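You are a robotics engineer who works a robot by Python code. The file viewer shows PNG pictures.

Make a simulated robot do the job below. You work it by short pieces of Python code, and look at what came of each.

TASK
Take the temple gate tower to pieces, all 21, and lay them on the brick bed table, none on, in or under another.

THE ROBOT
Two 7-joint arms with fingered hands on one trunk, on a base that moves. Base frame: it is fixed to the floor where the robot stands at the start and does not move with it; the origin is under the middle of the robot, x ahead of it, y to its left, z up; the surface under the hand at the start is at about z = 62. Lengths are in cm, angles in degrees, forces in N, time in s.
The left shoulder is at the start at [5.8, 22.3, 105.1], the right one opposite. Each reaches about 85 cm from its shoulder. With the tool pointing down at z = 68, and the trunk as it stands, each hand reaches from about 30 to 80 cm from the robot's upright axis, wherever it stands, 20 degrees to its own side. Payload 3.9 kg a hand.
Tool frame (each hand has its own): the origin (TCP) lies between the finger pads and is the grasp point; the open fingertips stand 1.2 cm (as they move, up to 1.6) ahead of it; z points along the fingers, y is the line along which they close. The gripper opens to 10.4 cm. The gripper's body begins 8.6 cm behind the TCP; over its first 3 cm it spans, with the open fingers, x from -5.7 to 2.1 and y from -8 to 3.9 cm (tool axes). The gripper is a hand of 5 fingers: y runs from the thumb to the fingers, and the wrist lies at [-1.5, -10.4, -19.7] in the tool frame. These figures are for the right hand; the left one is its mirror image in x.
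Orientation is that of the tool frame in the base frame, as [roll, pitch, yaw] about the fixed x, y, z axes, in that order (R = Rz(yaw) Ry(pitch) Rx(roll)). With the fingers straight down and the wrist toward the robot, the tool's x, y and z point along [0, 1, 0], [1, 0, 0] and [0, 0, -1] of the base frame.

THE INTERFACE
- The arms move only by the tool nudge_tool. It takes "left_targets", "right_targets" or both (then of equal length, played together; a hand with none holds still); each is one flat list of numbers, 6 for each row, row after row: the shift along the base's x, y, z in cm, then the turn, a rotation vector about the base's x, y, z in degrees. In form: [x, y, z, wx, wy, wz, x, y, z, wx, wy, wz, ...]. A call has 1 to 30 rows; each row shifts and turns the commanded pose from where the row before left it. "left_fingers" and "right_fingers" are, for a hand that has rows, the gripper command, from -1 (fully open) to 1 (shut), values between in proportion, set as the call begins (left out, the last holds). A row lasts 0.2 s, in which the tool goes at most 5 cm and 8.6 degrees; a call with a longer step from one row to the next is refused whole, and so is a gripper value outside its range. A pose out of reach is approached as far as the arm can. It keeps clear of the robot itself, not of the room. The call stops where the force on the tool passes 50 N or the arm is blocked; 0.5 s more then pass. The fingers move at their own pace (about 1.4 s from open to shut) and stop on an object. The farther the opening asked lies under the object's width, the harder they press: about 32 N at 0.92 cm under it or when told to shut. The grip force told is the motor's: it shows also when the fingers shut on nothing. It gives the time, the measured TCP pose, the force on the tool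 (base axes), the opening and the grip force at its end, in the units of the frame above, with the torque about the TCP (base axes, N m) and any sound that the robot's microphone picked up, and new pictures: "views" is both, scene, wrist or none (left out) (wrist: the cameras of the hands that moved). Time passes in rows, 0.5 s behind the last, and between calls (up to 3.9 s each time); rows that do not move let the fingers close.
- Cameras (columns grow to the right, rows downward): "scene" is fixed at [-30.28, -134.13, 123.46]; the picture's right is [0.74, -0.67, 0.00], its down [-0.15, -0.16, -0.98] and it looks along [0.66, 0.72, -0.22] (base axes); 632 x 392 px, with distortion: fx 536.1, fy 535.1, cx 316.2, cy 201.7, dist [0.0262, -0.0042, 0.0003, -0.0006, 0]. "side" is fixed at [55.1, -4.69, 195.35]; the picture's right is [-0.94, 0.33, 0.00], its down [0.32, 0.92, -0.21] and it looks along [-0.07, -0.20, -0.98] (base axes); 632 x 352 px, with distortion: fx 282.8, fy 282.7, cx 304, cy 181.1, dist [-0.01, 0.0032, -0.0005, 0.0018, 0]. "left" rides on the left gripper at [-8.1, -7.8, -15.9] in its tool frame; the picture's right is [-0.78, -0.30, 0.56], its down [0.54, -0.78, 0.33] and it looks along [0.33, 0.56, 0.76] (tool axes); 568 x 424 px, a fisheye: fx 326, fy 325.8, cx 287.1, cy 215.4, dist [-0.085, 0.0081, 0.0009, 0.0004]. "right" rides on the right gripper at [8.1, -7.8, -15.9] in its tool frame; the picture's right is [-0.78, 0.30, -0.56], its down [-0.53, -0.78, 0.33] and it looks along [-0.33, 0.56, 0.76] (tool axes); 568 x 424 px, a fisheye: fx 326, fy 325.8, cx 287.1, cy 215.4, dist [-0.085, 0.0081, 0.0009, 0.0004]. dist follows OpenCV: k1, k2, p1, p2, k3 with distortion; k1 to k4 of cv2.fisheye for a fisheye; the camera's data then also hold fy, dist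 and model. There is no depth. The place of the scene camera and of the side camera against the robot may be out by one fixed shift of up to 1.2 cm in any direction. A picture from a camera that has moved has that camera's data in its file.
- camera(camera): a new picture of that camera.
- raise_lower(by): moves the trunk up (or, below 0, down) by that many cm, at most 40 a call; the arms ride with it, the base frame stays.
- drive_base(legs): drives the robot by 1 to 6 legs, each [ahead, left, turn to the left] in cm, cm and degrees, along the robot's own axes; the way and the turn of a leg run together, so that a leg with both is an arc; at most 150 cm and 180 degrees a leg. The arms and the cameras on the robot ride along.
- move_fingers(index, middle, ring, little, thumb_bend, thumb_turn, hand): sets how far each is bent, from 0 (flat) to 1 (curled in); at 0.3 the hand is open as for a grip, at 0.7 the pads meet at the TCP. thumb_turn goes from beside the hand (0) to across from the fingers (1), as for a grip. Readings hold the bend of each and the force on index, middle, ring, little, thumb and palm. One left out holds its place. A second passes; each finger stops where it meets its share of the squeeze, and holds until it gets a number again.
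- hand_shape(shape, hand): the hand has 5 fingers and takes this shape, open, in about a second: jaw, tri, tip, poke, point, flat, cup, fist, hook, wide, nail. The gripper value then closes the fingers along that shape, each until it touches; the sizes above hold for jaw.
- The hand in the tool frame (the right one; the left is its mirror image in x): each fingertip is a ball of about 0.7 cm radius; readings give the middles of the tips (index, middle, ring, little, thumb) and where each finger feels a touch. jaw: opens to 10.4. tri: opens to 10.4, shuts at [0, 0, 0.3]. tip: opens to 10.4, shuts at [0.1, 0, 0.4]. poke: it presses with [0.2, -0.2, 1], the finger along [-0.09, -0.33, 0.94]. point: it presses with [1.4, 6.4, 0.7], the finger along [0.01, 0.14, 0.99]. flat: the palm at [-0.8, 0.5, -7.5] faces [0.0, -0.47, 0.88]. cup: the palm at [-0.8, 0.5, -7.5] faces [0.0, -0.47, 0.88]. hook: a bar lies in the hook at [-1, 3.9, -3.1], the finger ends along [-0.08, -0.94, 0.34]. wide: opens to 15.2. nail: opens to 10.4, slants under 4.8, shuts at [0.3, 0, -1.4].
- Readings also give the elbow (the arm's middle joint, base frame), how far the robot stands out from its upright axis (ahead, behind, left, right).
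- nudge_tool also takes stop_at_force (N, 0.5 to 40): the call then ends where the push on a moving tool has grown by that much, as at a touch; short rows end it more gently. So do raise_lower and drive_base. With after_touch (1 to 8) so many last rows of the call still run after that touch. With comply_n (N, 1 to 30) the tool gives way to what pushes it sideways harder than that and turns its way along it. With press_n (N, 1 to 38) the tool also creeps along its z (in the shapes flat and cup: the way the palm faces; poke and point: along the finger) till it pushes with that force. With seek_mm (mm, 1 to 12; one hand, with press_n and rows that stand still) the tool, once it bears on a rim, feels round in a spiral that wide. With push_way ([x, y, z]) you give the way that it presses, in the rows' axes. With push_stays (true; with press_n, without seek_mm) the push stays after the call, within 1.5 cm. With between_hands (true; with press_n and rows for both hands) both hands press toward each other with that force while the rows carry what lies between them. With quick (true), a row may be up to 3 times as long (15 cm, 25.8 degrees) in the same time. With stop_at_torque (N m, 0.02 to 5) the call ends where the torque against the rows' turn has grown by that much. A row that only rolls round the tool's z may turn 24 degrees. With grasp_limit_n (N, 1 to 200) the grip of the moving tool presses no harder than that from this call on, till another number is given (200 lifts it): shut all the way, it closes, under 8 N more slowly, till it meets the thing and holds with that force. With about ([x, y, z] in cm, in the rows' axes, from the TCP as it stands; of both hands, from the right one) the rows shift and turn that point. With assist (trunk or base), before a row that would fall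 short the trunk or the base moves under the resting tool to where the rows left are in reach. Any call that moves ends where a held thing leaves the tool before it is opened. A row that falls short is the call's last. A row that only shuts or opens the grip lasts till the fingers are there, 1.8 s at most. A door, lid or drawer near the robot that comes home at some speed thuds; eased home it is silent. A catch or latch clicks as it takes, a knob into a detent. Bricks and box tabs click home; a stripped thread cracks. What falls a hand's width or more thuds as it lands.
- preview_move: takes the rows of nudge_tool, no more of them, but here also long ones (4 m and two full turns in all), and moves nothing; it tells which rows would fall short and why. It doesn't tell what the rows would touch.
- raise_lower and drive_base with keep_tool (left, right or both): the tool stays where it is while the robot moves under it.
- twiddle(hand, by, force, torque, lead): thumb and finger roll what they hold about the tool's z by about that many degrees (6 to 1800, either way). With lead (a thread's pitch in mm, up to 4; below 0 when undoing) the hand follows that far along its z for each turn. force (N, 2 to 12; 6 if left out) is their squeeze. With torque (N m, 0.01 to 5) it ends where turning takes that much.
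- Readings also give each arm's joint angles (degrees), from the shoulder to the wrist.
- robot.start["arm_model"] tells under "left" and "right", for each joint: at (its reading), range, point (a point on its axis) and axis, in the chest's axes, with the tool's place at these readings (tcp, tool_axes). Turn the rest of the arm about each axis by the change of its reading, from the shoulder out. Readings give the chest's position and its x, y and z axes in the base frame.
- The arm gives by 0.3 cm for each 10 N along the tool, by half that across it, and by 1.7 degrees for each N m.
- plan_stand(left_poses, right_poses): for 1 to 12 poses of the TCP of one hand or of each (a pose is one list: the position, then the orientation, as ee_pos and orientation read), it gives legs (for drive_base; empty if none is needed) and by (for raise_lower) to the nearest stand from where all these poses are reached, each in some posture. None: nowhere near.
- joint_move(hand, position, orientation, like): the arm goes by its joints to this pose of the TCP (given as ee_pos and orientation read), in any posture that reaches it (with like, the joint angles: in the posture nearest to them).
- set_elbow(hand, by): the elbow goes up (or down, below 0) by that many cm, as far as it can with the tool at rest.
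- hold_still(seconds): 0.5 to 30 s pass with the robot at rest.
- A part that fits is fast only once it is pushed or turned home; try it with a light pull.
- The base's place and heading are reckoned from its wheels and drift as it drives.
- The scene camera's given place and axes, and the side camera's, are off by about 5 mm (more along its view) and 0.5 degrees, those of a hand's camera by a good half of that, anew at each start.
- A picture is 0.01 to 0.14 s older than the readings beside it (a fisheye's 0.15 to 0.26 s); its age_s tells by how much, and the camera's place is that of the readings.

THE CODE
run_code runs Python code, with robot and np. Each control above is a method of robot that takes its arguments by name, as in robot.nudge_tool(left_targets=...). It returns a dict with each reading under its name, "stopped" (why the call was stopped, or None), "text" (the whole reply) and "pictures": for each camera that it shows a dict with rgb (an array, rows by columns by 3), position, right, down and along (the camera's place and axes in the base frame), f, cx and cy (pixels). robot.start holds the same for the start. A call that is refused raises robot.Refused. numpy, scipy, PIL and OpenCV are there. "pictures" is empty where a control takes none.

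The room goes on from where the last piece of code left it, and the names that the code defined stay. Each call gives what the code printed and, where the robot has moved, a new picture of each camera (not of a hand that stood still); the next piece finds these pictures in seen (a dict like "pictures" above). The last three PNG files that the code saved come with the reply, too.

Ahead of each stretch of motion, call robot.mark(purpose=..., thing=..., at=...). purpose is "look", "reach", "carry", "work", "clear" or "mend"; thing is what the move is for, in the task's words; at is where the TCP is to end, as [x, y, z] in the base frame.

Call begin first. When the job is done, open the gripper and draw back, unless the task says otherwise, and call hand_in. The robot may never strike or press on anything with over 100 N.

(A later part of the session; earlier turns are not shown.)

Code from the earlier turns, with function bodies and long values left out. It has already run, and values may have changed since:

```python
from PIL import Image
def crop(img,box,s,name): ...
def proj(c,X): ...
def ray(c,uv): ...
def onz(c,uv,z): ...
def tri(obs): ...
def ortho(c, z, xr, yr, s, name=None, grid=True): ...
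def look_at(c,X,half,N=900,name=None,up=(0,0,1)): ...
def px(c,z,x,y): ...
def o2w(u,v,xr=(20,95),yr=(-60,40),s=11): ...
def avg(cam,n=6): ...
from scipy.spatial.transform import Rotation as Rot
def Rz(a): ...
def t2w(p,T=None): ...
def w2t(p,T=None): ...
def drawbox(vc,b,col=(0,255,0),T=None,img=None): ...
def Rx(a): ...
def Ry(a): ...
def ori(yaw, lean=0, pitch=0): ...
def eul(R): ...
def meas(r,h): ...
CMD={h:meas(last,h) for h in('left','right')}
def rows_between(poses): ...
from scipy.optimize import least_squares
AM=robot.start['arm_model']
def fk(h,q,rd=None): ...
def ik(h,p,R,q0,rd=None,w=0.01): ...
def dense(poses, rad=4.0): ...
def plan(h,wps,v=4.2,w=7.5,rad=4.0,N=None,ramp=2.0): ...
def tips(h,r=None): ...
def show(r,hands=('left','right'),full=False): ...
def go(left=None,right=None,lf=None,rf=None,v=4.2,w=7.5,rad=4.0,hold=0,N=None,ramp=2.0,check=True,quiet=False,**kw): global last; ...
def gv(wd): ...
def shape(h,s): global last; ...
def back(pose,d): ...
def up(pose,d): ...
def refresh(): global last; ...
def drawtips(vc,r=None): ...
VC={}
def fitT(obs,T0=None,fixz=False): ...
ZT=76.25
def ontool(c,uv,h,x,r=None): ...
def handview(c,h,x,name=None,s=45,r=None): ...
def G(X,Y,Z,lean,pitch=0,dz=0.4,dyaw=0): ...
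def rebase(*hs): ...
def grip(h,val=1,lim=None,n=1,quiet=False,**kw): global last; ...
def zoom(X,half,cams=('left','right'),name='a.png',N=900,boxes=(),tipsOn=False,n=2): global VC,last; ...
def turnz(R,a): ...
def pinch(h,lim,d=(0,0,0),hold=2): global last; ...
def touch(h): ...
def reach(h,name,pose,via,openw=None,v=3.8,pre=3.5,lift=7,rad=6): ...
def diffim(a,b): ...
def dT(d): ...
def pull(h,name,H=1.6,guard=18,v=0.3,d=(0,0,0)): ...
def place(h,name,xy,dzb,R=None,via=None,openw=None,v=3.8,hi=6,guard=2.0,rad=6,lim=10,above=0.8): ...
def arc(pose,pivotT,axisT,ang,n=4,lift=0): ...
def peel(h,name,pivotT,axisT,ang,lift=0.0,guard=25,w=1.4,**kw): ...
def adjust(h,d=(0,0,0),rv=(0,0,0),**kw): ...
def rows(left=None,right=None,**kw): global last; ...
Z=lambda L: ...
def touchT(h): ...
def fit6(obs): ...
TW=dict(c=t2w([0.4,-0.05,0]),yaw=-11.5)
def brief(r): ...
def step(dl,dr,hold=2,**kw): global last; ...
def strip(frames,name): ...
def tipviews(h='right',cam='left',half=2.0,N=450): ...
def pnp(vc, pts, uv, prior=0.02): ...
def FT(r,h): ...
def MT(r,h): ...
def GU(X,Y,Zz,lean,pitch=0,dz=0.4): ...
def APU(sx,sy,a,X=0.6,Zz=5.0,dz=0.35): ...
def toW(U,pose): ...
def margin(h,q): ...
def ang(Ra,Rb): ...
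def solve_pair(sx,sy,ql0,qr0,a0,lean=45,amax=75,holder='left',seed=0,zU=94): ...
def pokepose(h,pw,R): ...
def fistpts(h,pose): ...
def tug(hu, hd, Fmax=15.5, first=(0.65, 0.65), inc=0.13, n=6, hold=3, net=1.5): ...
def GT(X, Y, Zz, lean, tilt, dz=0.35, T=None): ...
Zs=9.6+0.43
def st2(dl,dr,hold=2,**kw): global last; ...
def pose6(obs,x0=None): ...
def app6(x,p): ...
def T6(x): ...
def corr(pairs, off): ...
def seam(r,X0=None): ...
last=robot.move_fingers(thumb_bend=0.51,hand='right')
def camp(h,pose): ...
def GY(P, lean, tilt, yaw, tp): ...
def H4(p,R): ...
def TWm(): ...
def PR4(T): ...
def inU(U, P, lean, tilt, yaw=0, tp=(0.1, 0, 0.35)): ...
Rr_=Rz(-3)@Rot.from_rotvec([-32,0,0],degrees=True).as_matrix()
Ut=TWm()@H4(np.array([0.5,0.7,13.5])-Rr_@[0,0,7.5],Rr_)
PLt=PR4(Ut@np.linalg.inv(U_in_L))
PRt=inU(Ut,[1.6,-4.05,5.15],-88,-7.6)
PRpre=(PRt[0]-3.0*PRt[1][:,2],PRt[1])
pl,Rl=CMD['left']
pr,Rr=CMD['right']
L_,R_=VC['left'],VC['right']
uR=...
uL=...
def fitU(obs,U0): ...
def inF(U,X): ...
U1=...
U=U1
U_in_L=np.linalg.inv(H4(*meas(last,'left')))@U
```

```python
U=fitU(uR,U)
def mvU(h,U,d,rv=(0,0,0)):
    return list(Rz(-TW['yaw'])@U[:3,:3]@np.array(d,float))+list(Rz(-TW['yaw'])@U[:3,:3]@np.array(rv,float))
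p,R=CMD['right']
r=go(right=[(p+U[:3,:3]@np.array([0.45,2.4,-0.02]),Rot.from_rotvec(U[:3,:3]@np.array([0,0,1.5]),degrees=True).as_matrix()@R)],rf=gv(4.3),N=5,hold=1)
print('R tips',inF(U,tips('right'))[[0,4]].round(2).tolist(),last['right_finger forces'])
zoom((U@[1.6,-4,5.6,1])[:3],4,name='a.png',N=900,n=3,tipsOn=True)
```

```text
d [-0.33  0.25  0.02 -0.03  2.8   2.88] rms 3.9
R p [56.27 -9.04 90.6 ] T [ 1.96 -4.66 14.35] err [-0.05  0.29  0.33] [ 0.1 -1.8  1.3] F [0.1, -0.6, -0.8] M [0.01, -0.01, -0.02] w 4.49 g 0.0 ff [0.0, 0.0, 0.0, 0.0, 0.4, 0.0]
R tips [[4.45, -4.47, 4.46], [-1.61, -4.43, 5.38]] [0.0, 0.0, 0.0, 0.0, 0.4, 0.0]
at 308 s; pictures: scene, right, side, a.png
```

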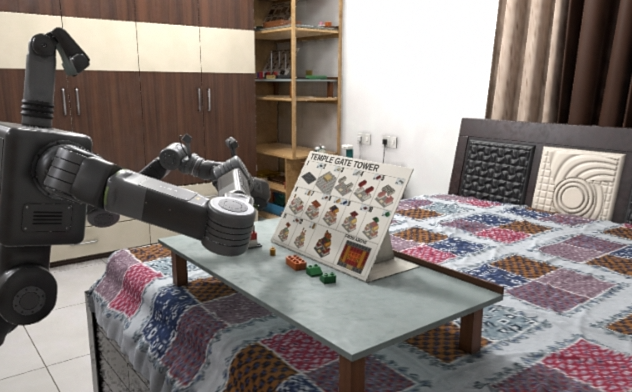

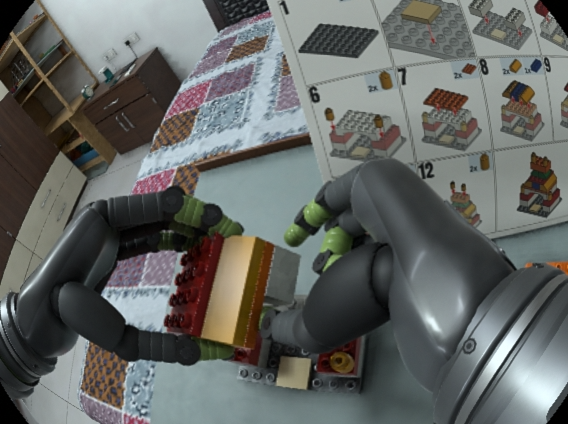

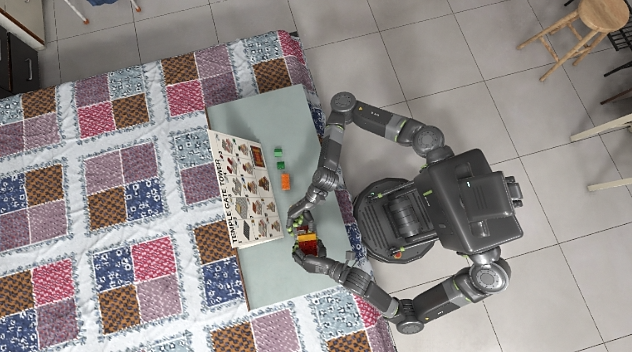

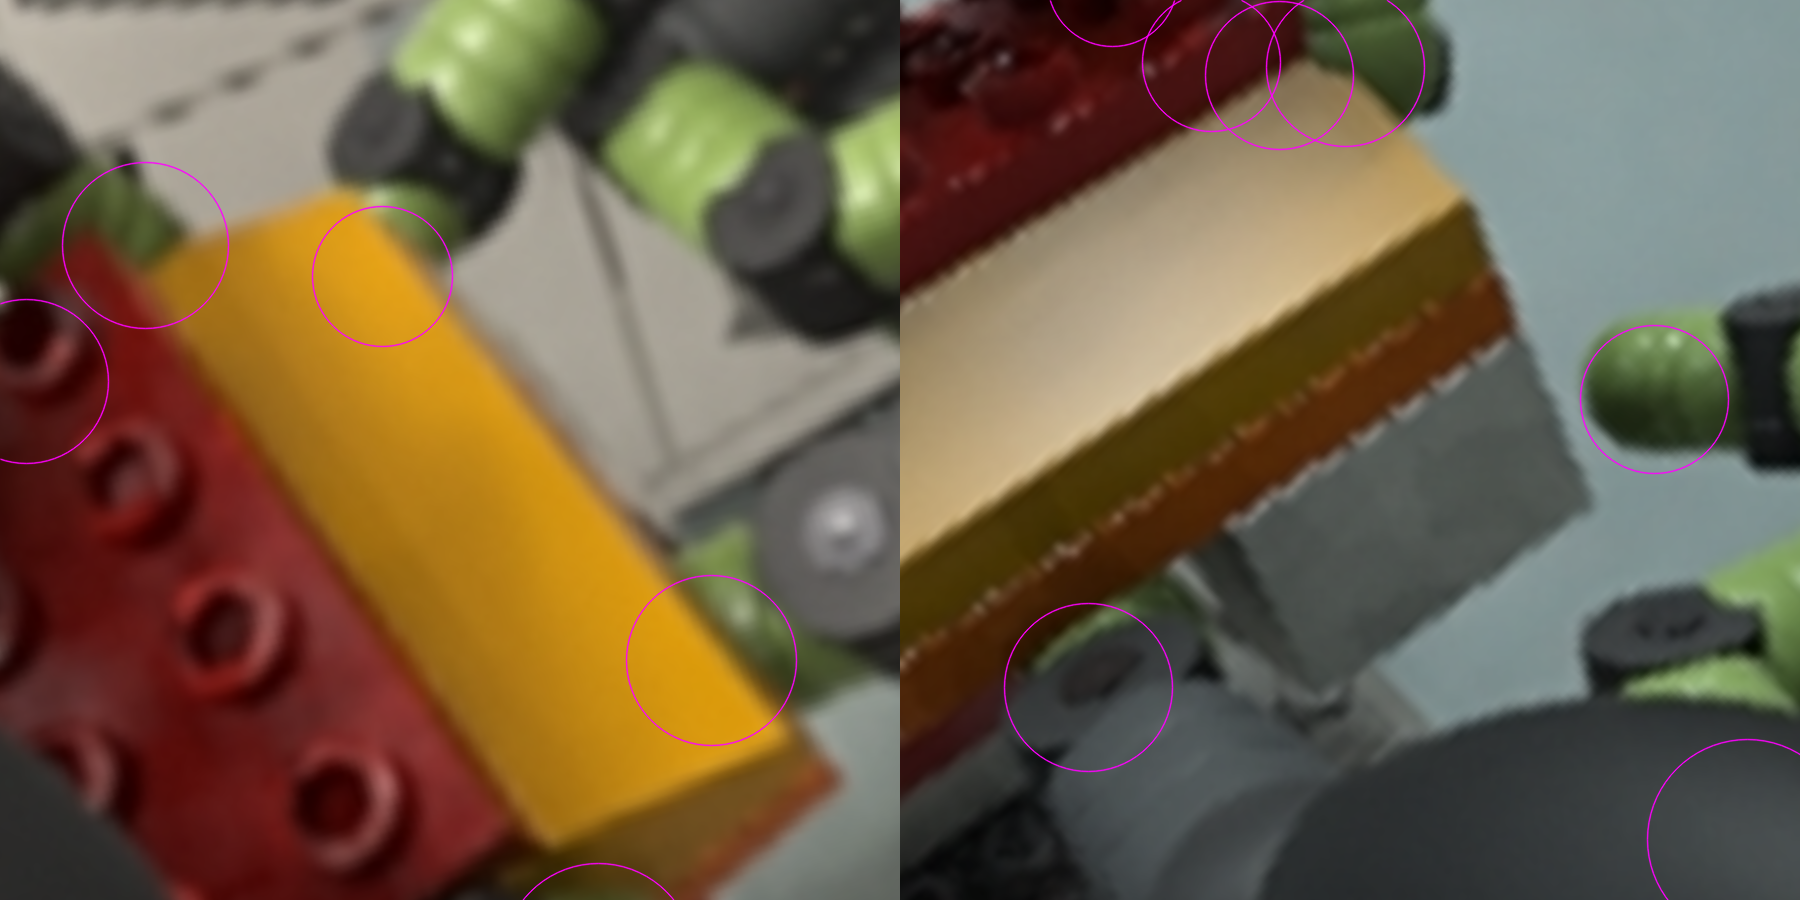

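```python
L_,R_=VC['left'],VC['right']
uR=[(R_,[3.2,-4.8,6.4],(617,332)),(R_,[0,-4.8,6.4],(325,527)),(R_,[0,-4.8,4.48],(425,693)),(R_,[3.2,-4.8,4.48],(693,510)),(R_,[3.2,-3.2,8.96],(408,58))]
uL=[(L_,[-2.4,-2.4,Zs],(345,803)),(L_,[-0.8,-2.4,Zs],(232,632)),(L_,[0.8,-2.4,Zs],(128,478)),(L_,[2.4,-2.4,Zs],(32,340)),(L_,[-3.2,-4.8,6.4],(843,778)),(L_,[-3.2,-3.2,8.96],(555,848))]
for b in(uL,uR,uL+uR):
    U1=fitU(b,U); print('    R tips',inF(U1,tips('right'))[[0,4]].round(2).tolist(),'L',inF(U1,tips('left'))[[0,4]].round(2).tolist())
print([None if x is None else inF(U1,t2w(x)).round(2) for x in touchT('right')])
zoom((U@[0.5,-3,6.6,1])[:3],6,name='a.png',N=900,n=3,tipsOn=True)
```

```text
d [ 0.5   0.32 -0.17  3.28 -2.94 -3.66] rms 1.4
    R tips [[4.48, -4.25, 4.67], [-1.52, -4.53, 5.91]] L [[3.41, -3.3, 8.75], [-3.53, -2.71, 7.72]]
  d [ 0.46  0.27 -0.54 -0.41 -1.32 -2.78] rms 5.0
    R tips [[4.33, -4.58, 4.86], [-1.71, -4.84, 5.93]] L [[3.16, -3.87, 8.97], [-3.74, -3.1, 7.81]]
  d [ 0.56  0.34 -0.14  3.42 -3.37 -3.45] rms 5.9
    R tips [[4.44, -4.29, 4.62], [-1.56, -4.54, 5.9]] L [[3.4, -3.32, 8.7], [-3.55, -2.71, 7.73]]
[None, None, None, None, array([[-1.78, -5.22,  6.66]])]
at 308 s; pictures: a.png
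```

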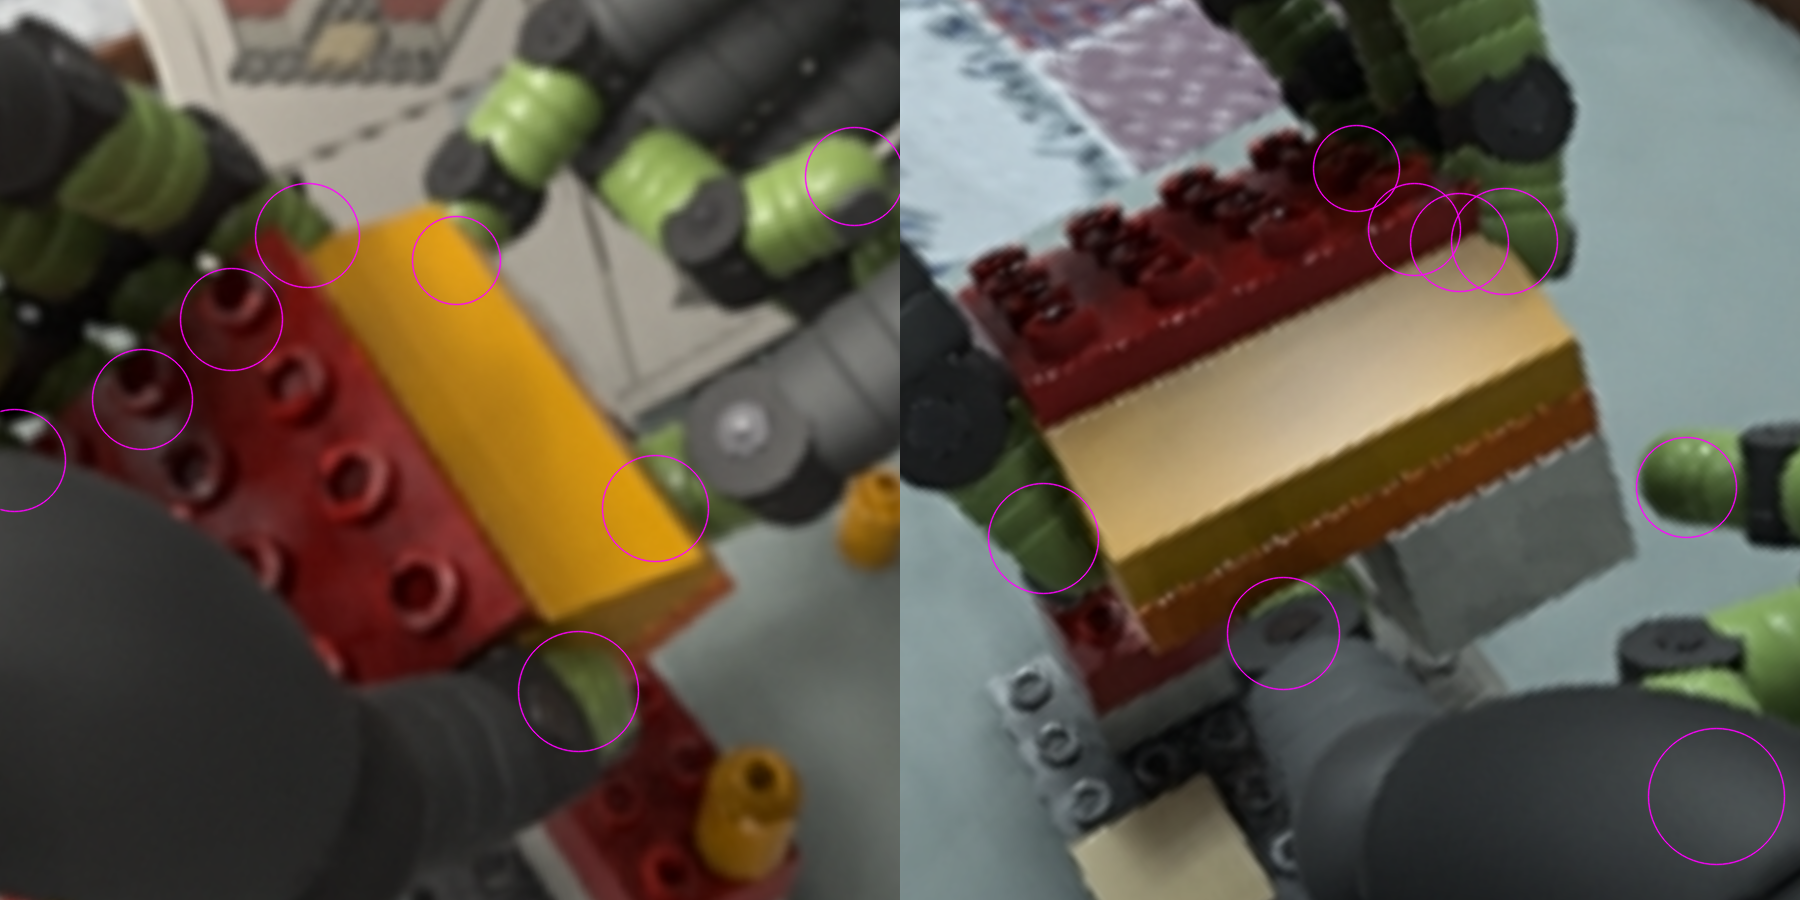

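```python
U=U1@T6(np.array([0,-0.35,0.15,0,0,0]))
pinch('right',10,U[:3,:3]@np.array([0.2,0,0.03]),hold=3)
print('R tips',inF(U,tips('right'))[[0,4]].round(2).tolist(),[None if x is None else inF(U,t2w(x)).round(2) for x in touchT('right')])
print(U[:3,:3].T@np.array(last['right_wrist_force']),U[:3,:3].T@np.array(last['left_wrist_force']))
zoom((U@[1.0,-3,6.2,1])[:3],5,name='a.png',N=900,n=3,tipsOn=True)
```

```text
R p [56.38 -9.02 90.63] T [ 2.07 -4.62 14.38] err [-0.14  0.33  0.32] [ 0.1 -1.8  1.3] F [-0.6, 1.3, 0.3] M [0.0, -0.02, 0.01] w 2.87 g 10.3 ff [3.8, 0.0, 0.0, 0.0, 4.1, 0.1]
   tipsT [[3.76, -4.37, 13.98], [1.5, -9.06, 16.4], [0.93, -10.57, 15.51], [0.8, -11.74, 14.89], [-0.54, -4.07, 14.51]] q [72.6, 52.5, -63.4, 116.3, -132.7, 47.7, -72.7]
   touchT [[3.24, -4.37, 14.02], None, None, None, [-0.05, -4.14, 14.41]] t 309.6
R tips [[3.28, -3.89, 4.84], [-0.94, -4.01, 5.83]] [array([[ 2.77, -3.92,  4.93]]), None, None, None, array([[-0.47, -4.01,  5.67]])]
[-0.79  0.79  0.94] [ 0.14 -1.17 -0.4 ]
at 310 s; pictures: scene, right, side, a.png
```

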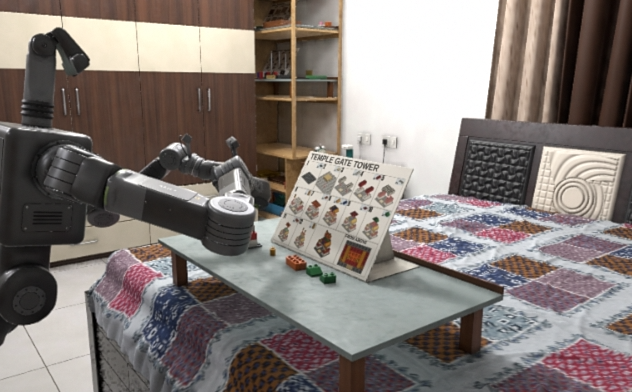

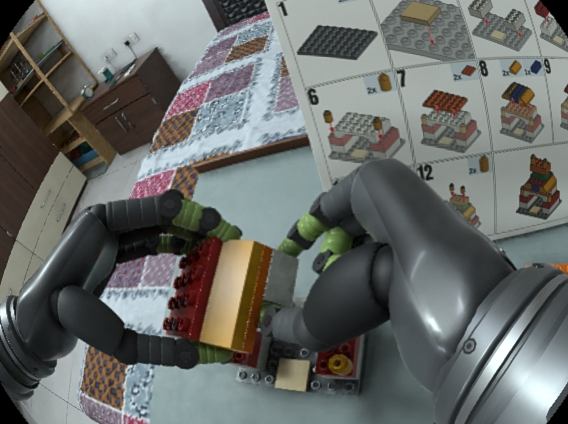

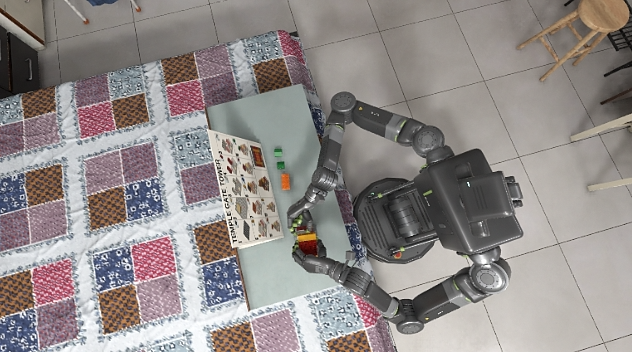

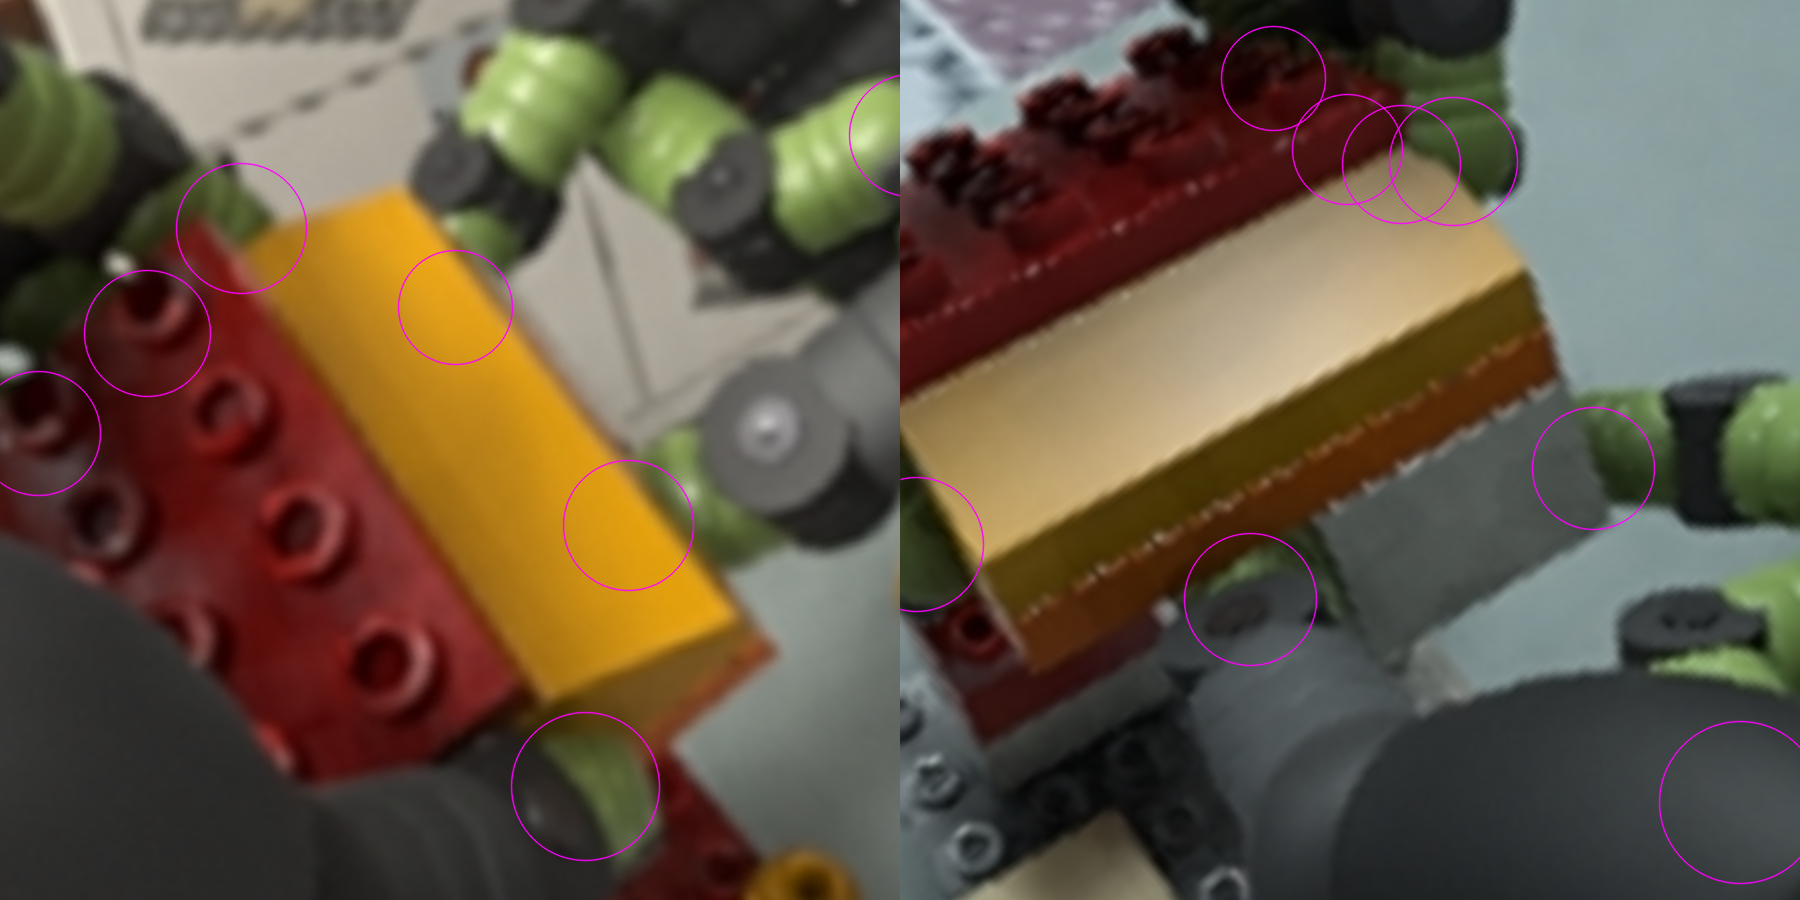

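```python
U=U@T6(np.array([-0.45,0,0,0,0,0])); U_in_L=np.linalg.inv(H4(*meas(last,'left')))@U
def wrenchU(r,h,U,q):
    F=-np.array(r.get(h+'_mean force') or r[h+'_wrist_force']); M=-100*np.array(r[h+'_moment'])
    p=meas(r,h)[0]; qw=(U@np.r_[q,1])[:3]
    return U[:3,:3].T@F, U[:3,:3].T@(M+np.cross(p-qw,F))
def stepU(U,q,dl,rl,dr,rr,hold=2,show_=True,**kw):
    # shift d and turn r (frame U) of each hand about the point q of U; prints the wrench that each hand puts on the work about q
    global last
    import io,contextlib
    qw=(U@np.r_[q,1])[:3]; a=[]
    for h,d,rv in(('left',dl,rl),('right',dr,rr)):
        rw=U[:3,:3]@np.array(rv,float); p=meas(last,h)[0]
        dw=U[:3,:3]@np.array(d,float)+Rot.from_rotvec(rw,degrees=True).apply(p-qw)-(p-qw)
        a.append(list(Rz(-TW['yaw'])@dw)+list(Rz(-TW['yaw'])@rw))
    with contextlib.redirect_stdout(io.StringIO()): r=step(a[0],a[1],hold,**kw)
    return r
def rep(r,U,q):
    Fl,Ml=wrenchU(r,'left',U,q); Fr,Mr=wrenchU(r,'right',U,q)
    print('t',r['t'],r.get('heard',''),r['stopped'] or '','| L',Fl.round(1),Ml.round(),r['left_finger forces'][:5],'| R',Fr.round(1),Mr.round(),r['right_finger forces'][0],r['right_finger forces'][4],'w',r['right_grip_width'])
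    print('     Ltips',inF(U,tips('left',r))[[0,4]].round(2).tolist(),'Rtips',inF(U,tips('right',r))[[0,4]].round(2).tolist())
    return Fl,Ml,Fr,Mr
Unow=lambda: H4(*meas(last,'left'))@U_in_L
q=[0,-4,6.4]
robot.mark(purpose='work',thing='rear arch',at=[float(x) for x in CMD['right'][0]])
r=stepU(Unow(),q,(0.15,0,0),(0,0,0),(-0.15,0,0),(0,0,0),hold=4,right_fingers=1.0,grasp_limit_n=200); W=rep(r,Unow(),q)
for k in range(2):
    r=stepU(Unow(),q,(0.15,0,0),(0,-1.5,0),(-0.2,0,0),(0,1.5,0),hold=2); W=rep(r,Unow(),q)
    if r.get('heard') or r['stopped']: break
zoom((Unow()@[1.0,-3,6.2,1])[:3],5,name='a.png',N=900,n=2)
```

```text
t 310.9   | L [0.6 0.5 0.8] [ 3. -6. -1.] [14.6, 7.7, 5.2, 1.1, 29.9] | R [-0.6 -0.7 -0.7] [-1.  8.  6.] 30.0 29.5 w 2.11
     Ltips [[3.85, -2.98, 8.55], [-3.1, -2.37, 7.58]] Rtips [[3.67, -3.88, 4.81], [-0.21, -4.05, 5.62]]
t 311.7   | L [4.3 1.7 0.7] [  2. -16.  -8.] [14.1, 7.0, 4.8, 0.9, 31.4] | R [-4.1 -2.  -0.8] [-0. 14.  6.] 31.0 26.8 w 2.18
     Ltips [[3.85, -2.98, 8.55], [-3.1, -2.37, 7.58]] Rtips [[3.53, -3.84, 5.07], [-0.46, -4.15, 5.84]]
t 312.6   | L [6.7 1.  1.4] [  7. -31. -14.] [14.1, 6.6, 4.7, 0.7, 33.3] | R [-6.8 -1.6 -0.6] [-2. 30. 12.] 32.3 26.1 w 2.26
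     Ltips [[3.85, -2.98, 8.55], [-3.22, -2.39, 7.47]] Rtips [[3.42, -3.83, 4.78], [-0.37, -4.06, 5.59]]
at 313 s; pictures: scene, right, side, a.png
```

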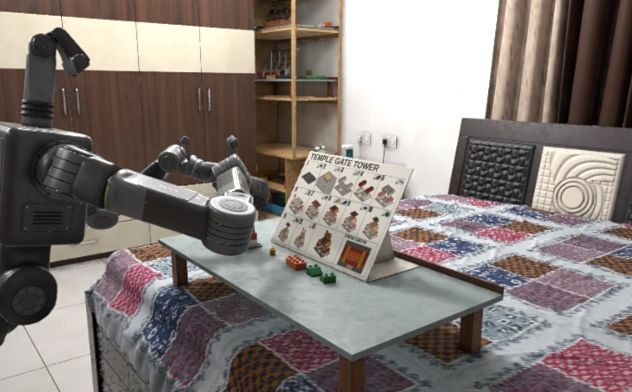

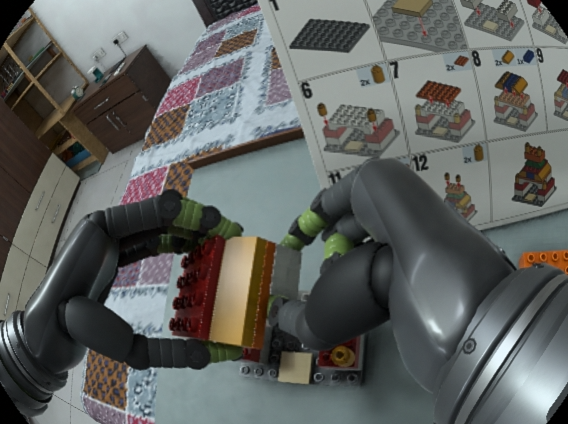

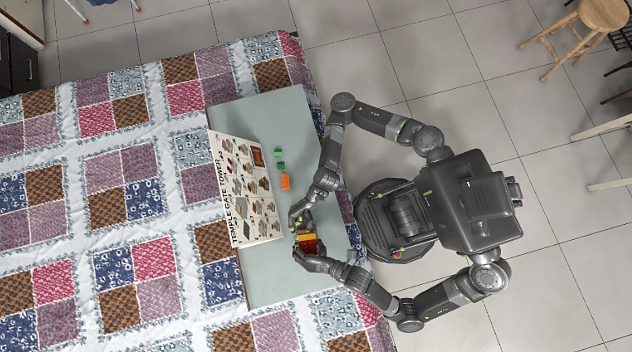

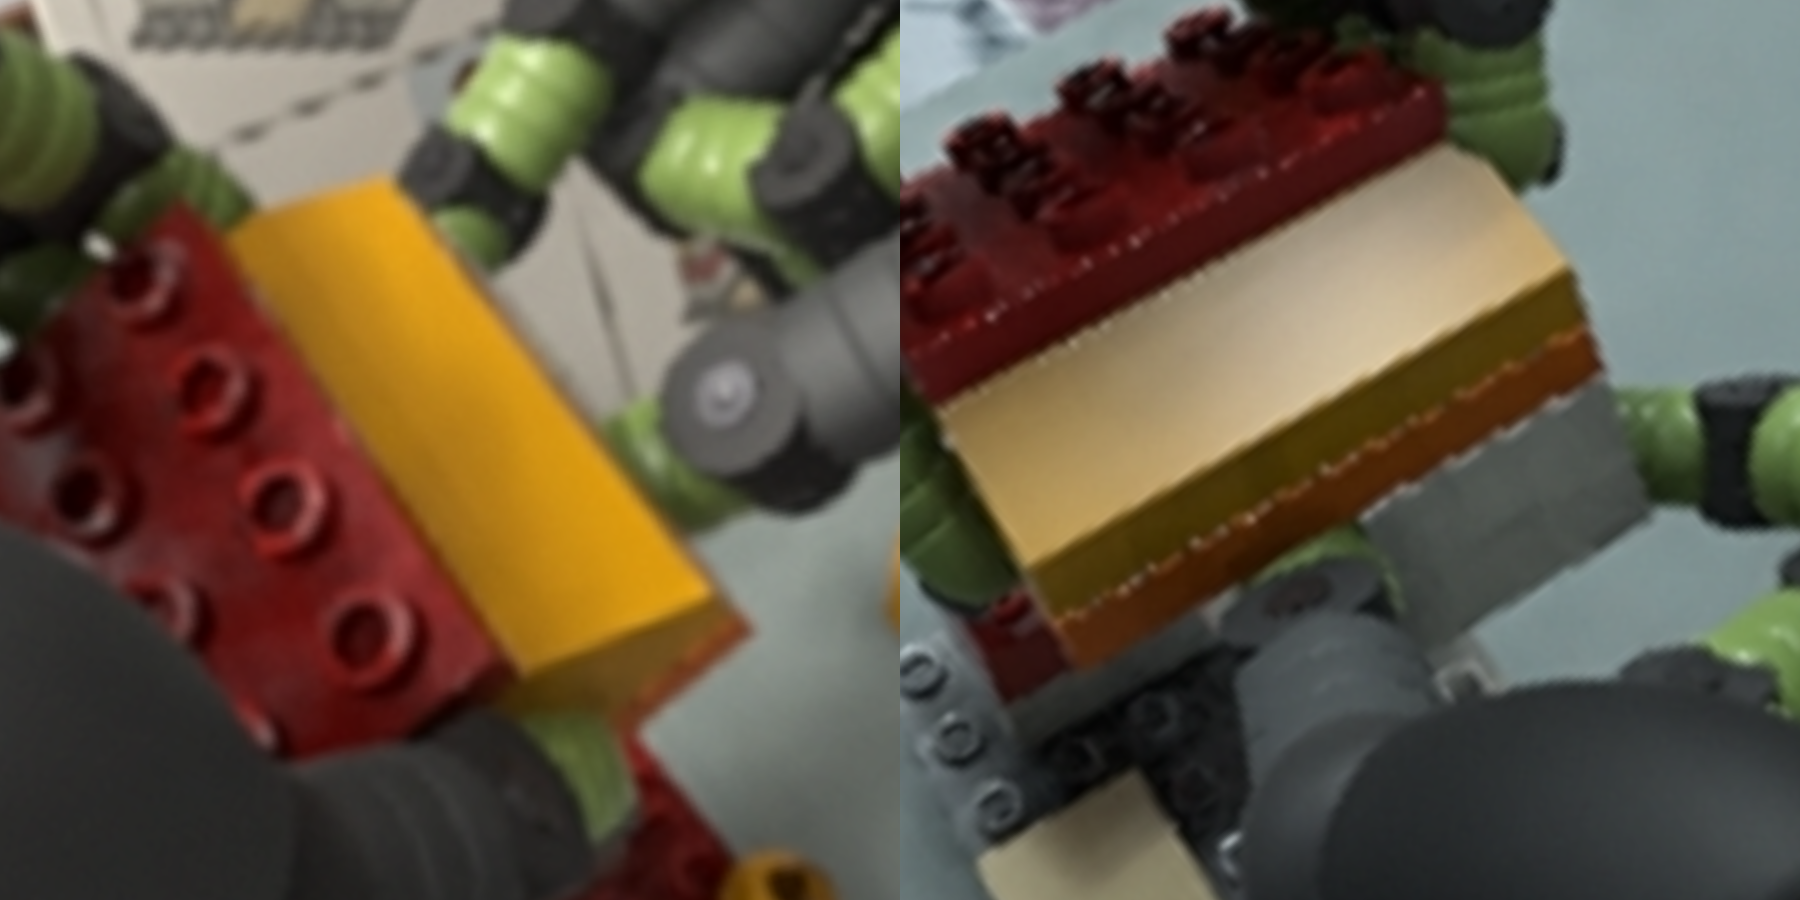

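```python
Mmax=0
for k in range(7):
    dH=np.clip(9.5-W[0][0],-2,2)
    r=stepU(Unow(),q,(0.05*dH,0,0),(0,-1.6,0),(-0.07*dH,0,0),(0,1.6,0),hold=1); W=rep(r,Unow(),q)
    M=(W[3][1]-W[1][1])/2; Mmax=max(M,Mmax)
    if r['stopped'] or M<Mmax-18 or r['right_grip_width']<1.6: break
    if k==3: break
zoom((Unow()@[1.0,-3,6.2,1])[:3],5,name='a.png',N=900,n=2)
```

```text
t 313.3   | L [8.5 2.9 0.6] [  0. -44. -14.] [13.6, 6.2, 5.2, 1.0, 34.5] | R [-8.2 -1.7 -0.7] [-3. 39. 13.] 33.4 26.1 w 2.35
     Ltips [[3.78, -2.91, 8.55], [-3.22, -2.39, 7.47]] Rtips [[3.3, -3.87, 4.72], [-0.53, -4.07, 5.69]]
t 313.9 pop, pop  | L [7.8 2.5 2.5] [  6. -51. -10.] [13.9, 6.2, 4.9, 0.9, 34.2] | R [-7.6 -2.3 -0.5] [-5. 47. 12.] 33.4 27.8 w 2.33
     Ltips [[3.78, -2.91, 8.55], [-3.22, -2.39, 7.47]] Rtips [[3.3, -3.92, 4.57], [-0.48, -4.13, 5.84]]
t 314.7   | L [ 1.8 -0.2 -3.9] [ 2. -5. -4.] [14.4, 6.8, 5.1, 1.7, 30.3] | R [-2.2  1.   1.4] [8. 9. 3.] 28.3 31.4 w 2.24
     Ltips [[3.78, -2.91, 8.55], [-3.18, -2.41, 7.45]] Rtips [[1.91, -3.91, 3.31], [-1.08, -4.13, 5.86]]
at 315 s; pictures: scene, right, left, side, a.png
```

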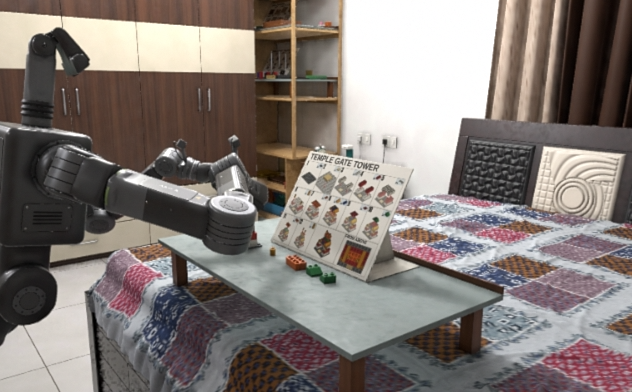

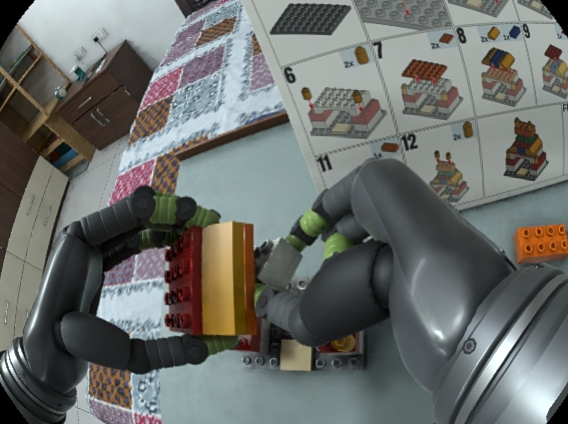

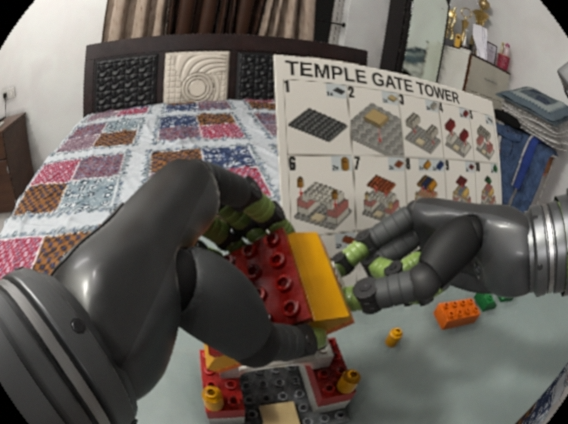

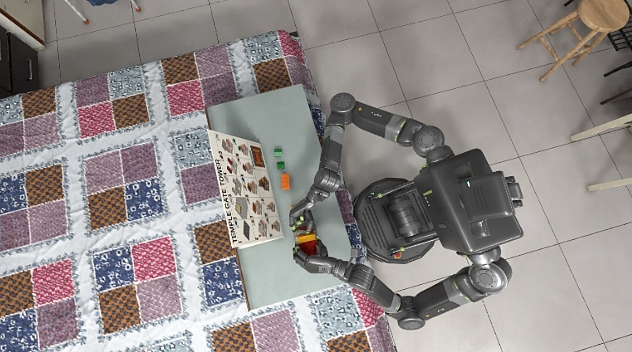

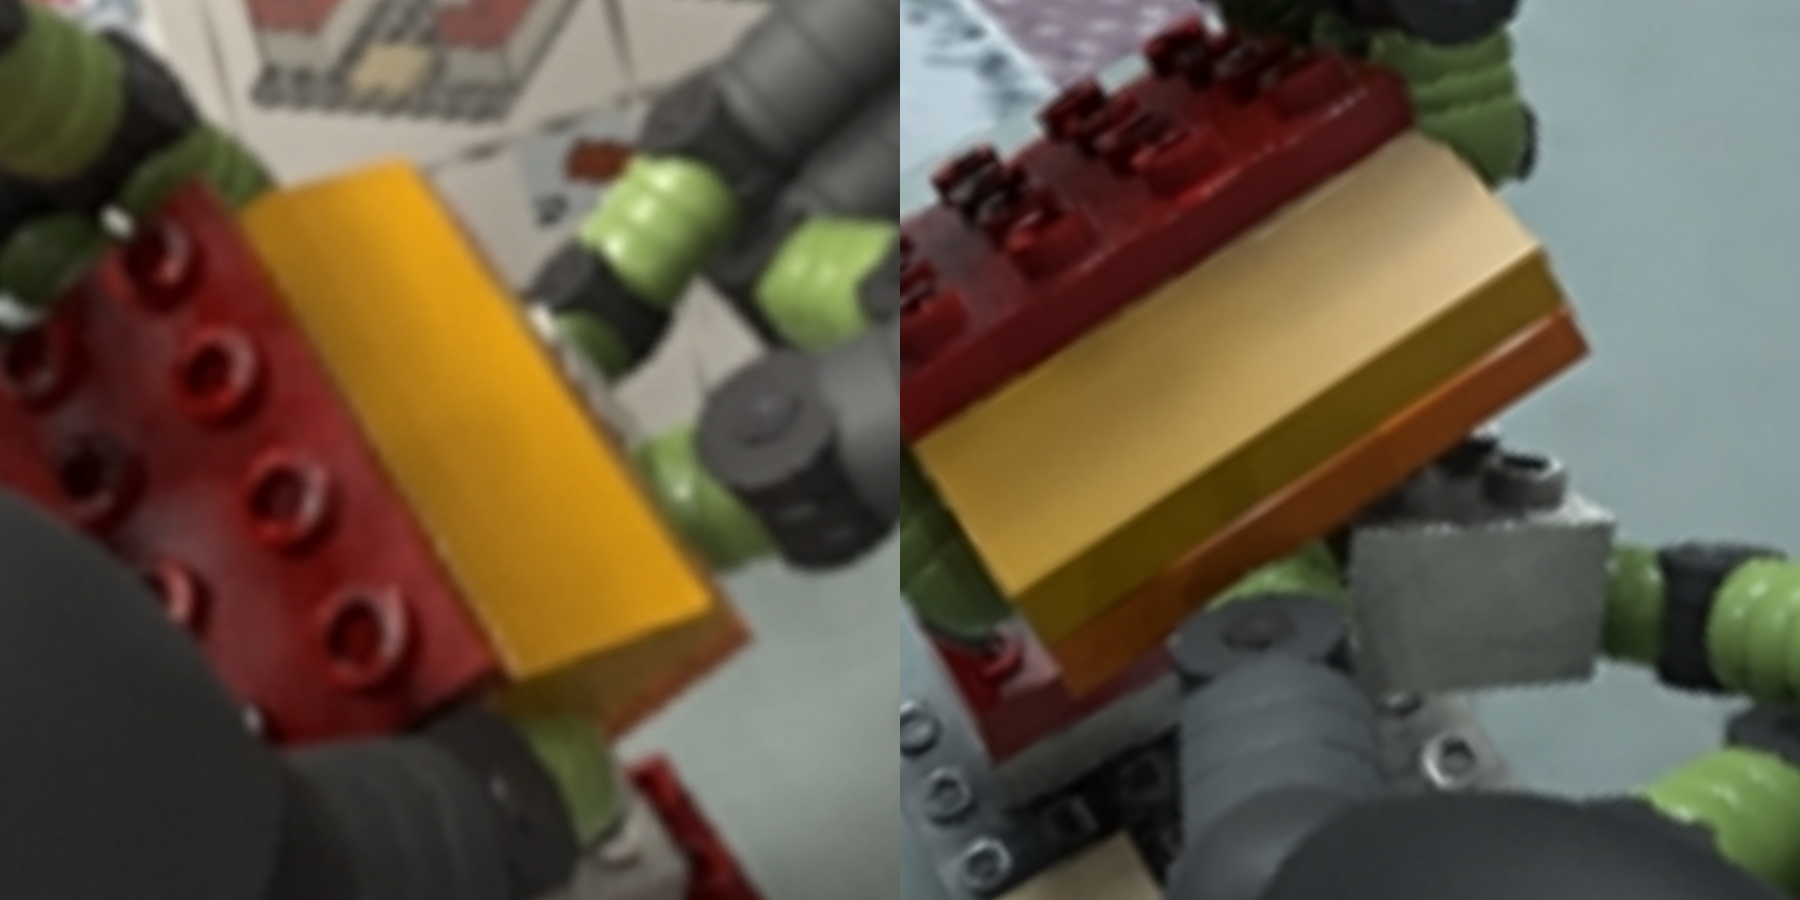

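```python
Un=Unow()
pl,Rl=CMD['left']; pr,Rr=CMD['right']
robot.mark(purpose='carry',thing='rear arch',at=[43.0,-58.0,77.6])
Ut=H4(np.array([62.0,5.0,ZT+9.0-6.4]),Rz(-10))
PLm=PR4(Ut@np.linalg.inv(U_in_L))
Rmid=ori(-15,-45,0)
r=go(left=[(pl+Un[:3,:3]@np.array([0,0.3,2.2]),Rl),PLm],right=[(pr+Un[:3,:3]@np.array([0.3,-0.6,-0.6]),Rr),(np.array([51.0,-22.0,ZT+14.5]),Rmid)],rad=1.2,v=3.0,w=6,hold=1,lf=1.0,rf=1.0,grasp_limit_n=18)
show(last,full=True)
pr,Rr=meas(last,'right')
zoom(pr+4*Rr[:,2],8,name='a.png',N=800,n=2,tipsOn=True)
```

```text
L p [62.13  2.62 87.11] T [ 5.27  7.96 10.86] err [-0.22  0.02 -0.09] [ 0.4 -0.3 -0.1] F [-0.5, 0.6, -1.4] M [-0.03, 0.0, -0.02] w 5.24 g 18.5 ff [7.9, 3.8, 3.3, 1.0, 16.4, 0.0]
R p [ 51.04 -21.71  91.17] T [ -0.52 -18.14  14.92] err [0.04 0.29 0.42] [ 0.2 -1.1  1.8] F [-0.8, -0.7, 0.0] M [0.02, 0.05, 0.0] w 2.35 g 18.1 ff [17.4, 0.1, 0.0, 0.0, 17.5, 0.0]
L p [62.13  2.62 87.11] T [ 5.27  7.96 10.86] err [-0.22  0.02 -0.09] [ 0.4 -0.3 -0.1] F [-0.5, 0.6, -1.4] M [-0.03, 0.0, -0.02] w 5.24 g 18.5 ff [7.9, 3.8, 3.3, 1.0, 16.4, 0.0]
   tipsT [[8.3, 7.41, 11.05], [8.4, 9.2, 10.7], [8.28, 10.69, 10.64], [8.35, 12.44, 11.37], [1.34, 7.83, 10.02]] q [70.3, 21.1, -48.8, 94.1, 39.5, -75.9, 46.2]
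R p [ 51.04 -21.71  91.17] T [ -0.52 -18.14  14.92] err [0.04 0.29 0.42] [ 0.2 -1.1  1.8] F [-0.8, -0.7, 0.0] M [0.02, 0.05, 0.0] w 2.35 g 18.1 ff [17.4, 0.1, 0.0, 0.0, 17.5, 0.0]
   tipsT [[1.26, -17.9, 14.63], [-0.91, -22.99, 18.49], [-1.23, -24.51, 17.66], [-1.35, -25.78, 17.32], [-2.9, -17.87, 14.59]] q [71.9, 76.9, -61.4, 123.7, -114.1, 40.6, -97.7]
at 317 s; pictures: scene, right, left, side, a.png
```

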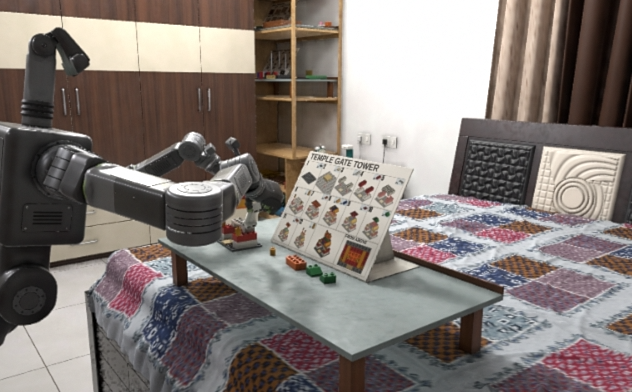

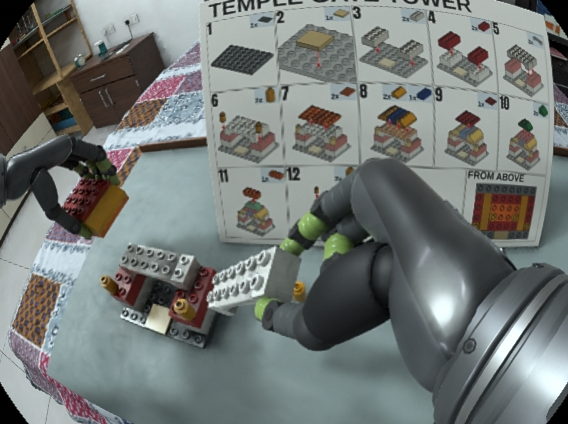

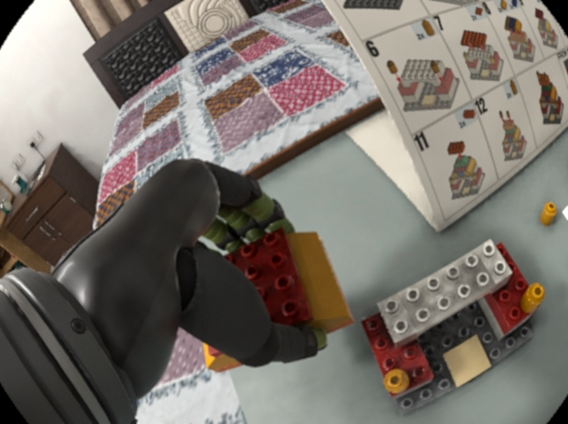

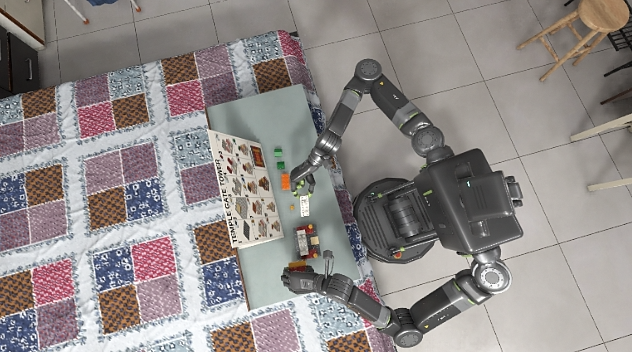

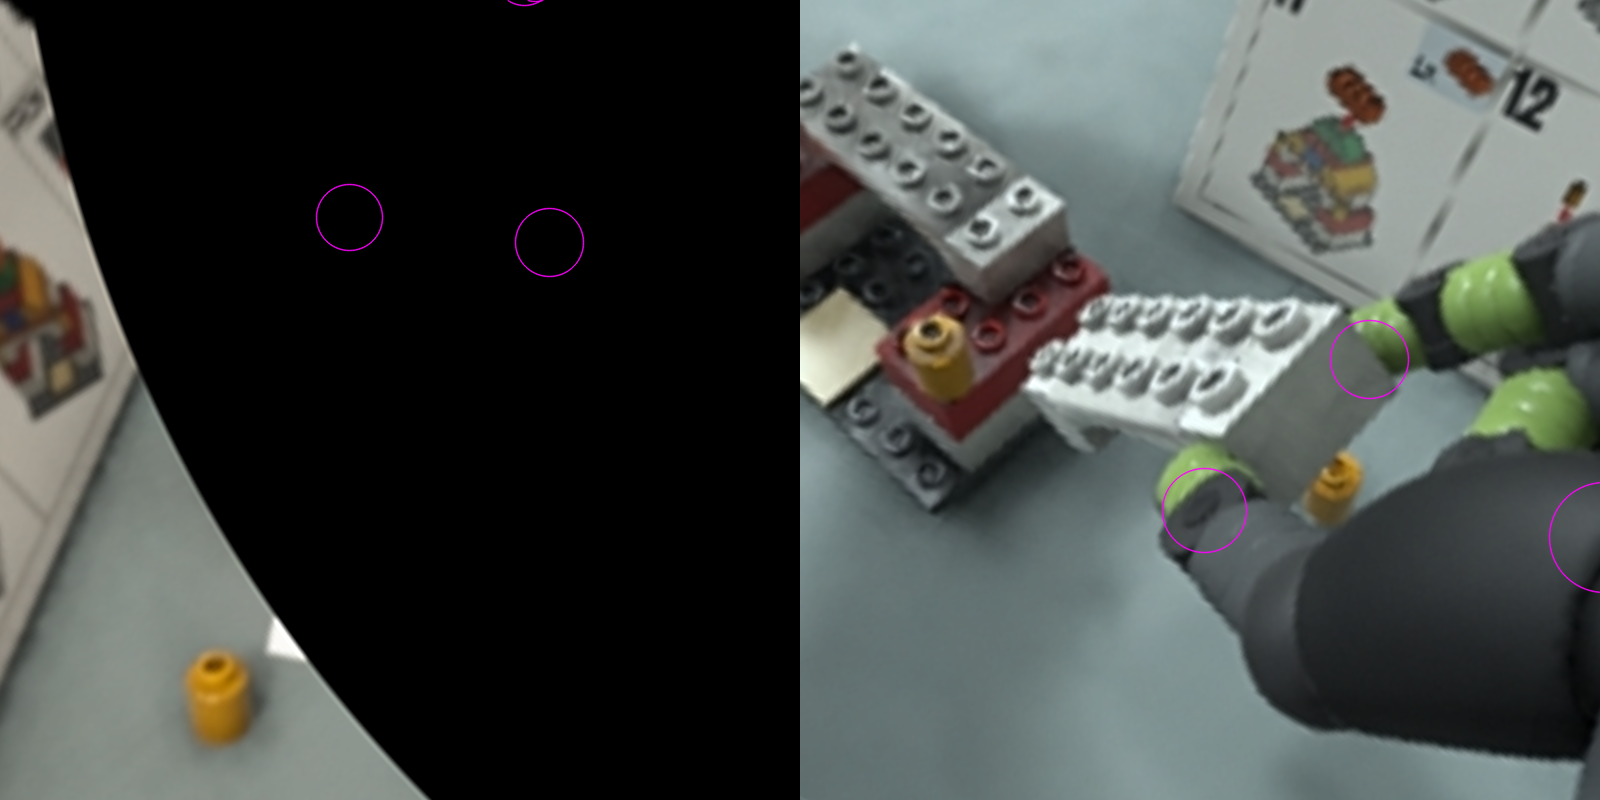

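```python
R_=VC['right']
aR=[(R_,[-1.6,-4.8,1.92],(423,435)),(R_,[1.6,-4.8,1.92],(543,308)),(R_,[-1.6,-4.8,0],(492,505)),(R_,[1.6,-4.8,0],(602,385)),(R_,[-1.6,4.8,1.92],(228,386)),(R_,[-0.8,-4,2.35],(413,381)),(R_,[-0.8,-2.4,2.35],(368,375)),(R_,[-0.8,-0.8,2.35],(330,370)),(R_,[-0.8,0.8,2.35],(297,366)),(R_,[0.8,-4,2.35],(474,318)),(R_,[0.8,-2.4,2.35],(427,316)),(R_,[0.8,-0.8,2.35],(388,314)),(R_,[0.8,0.8,2.35],(353,313))]
pr,Rr=meas(last,'right')
Ra=np.c_[Rr[:,1],Rr[:,2],Rr[:,0]]
A=fitU(aR,H4(pr+Ra@[0,4.3,-0.8],Ra))
A_in_R=np.linalg.inv(H4(pr,Rr))@A
print('tips in arch',inF(A,tips('right'))[[0,4]].round(2).tolist(),'axes',A[:3,:3].round(2).tolist())
print(np.degrees(Rot.from_matrix(Ra.T@A[:3,:3]).as_rotvec()))
Un=Unow()
c=avg('left',2); v1=look_at(c,(Un@[0,0,8,1])[:3],7,800,up=(0,0,1)); v2=look_at(c,t2w([0,-1,3]),9,800,up=(0,0,1))
c=avg('right',2); v3=look_at(c,(Un@[0,0,8,1])[:3],7,800,up=(0,0,1)); v4=look_at(c,t2w([0,-1,3]),9,800,up=(0,0,1))
Image.fromarray(np.hstack([v1['rgb'],v3['rgb']])).save('a.png'); Image.fromarray(np.hstack([v2['rgb'],v4['rgb']])).save('b.png')
```

```text
d [ 0.45  0.87 -0.2  -0.44 -7.6  -0.1 ] rms 3.1
tips in arch [[1.44, -4.76, 0.75], [-2.68, -4.83, 1.28]] axes [[0.98, 0.18, 0.02], [-0.14, 0.68, 0.72], [0.11, -0.71, 0.7]]
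[-0.44 -7.6  -0.1 ]
at 317 s; pictures: a.png, b.png
```

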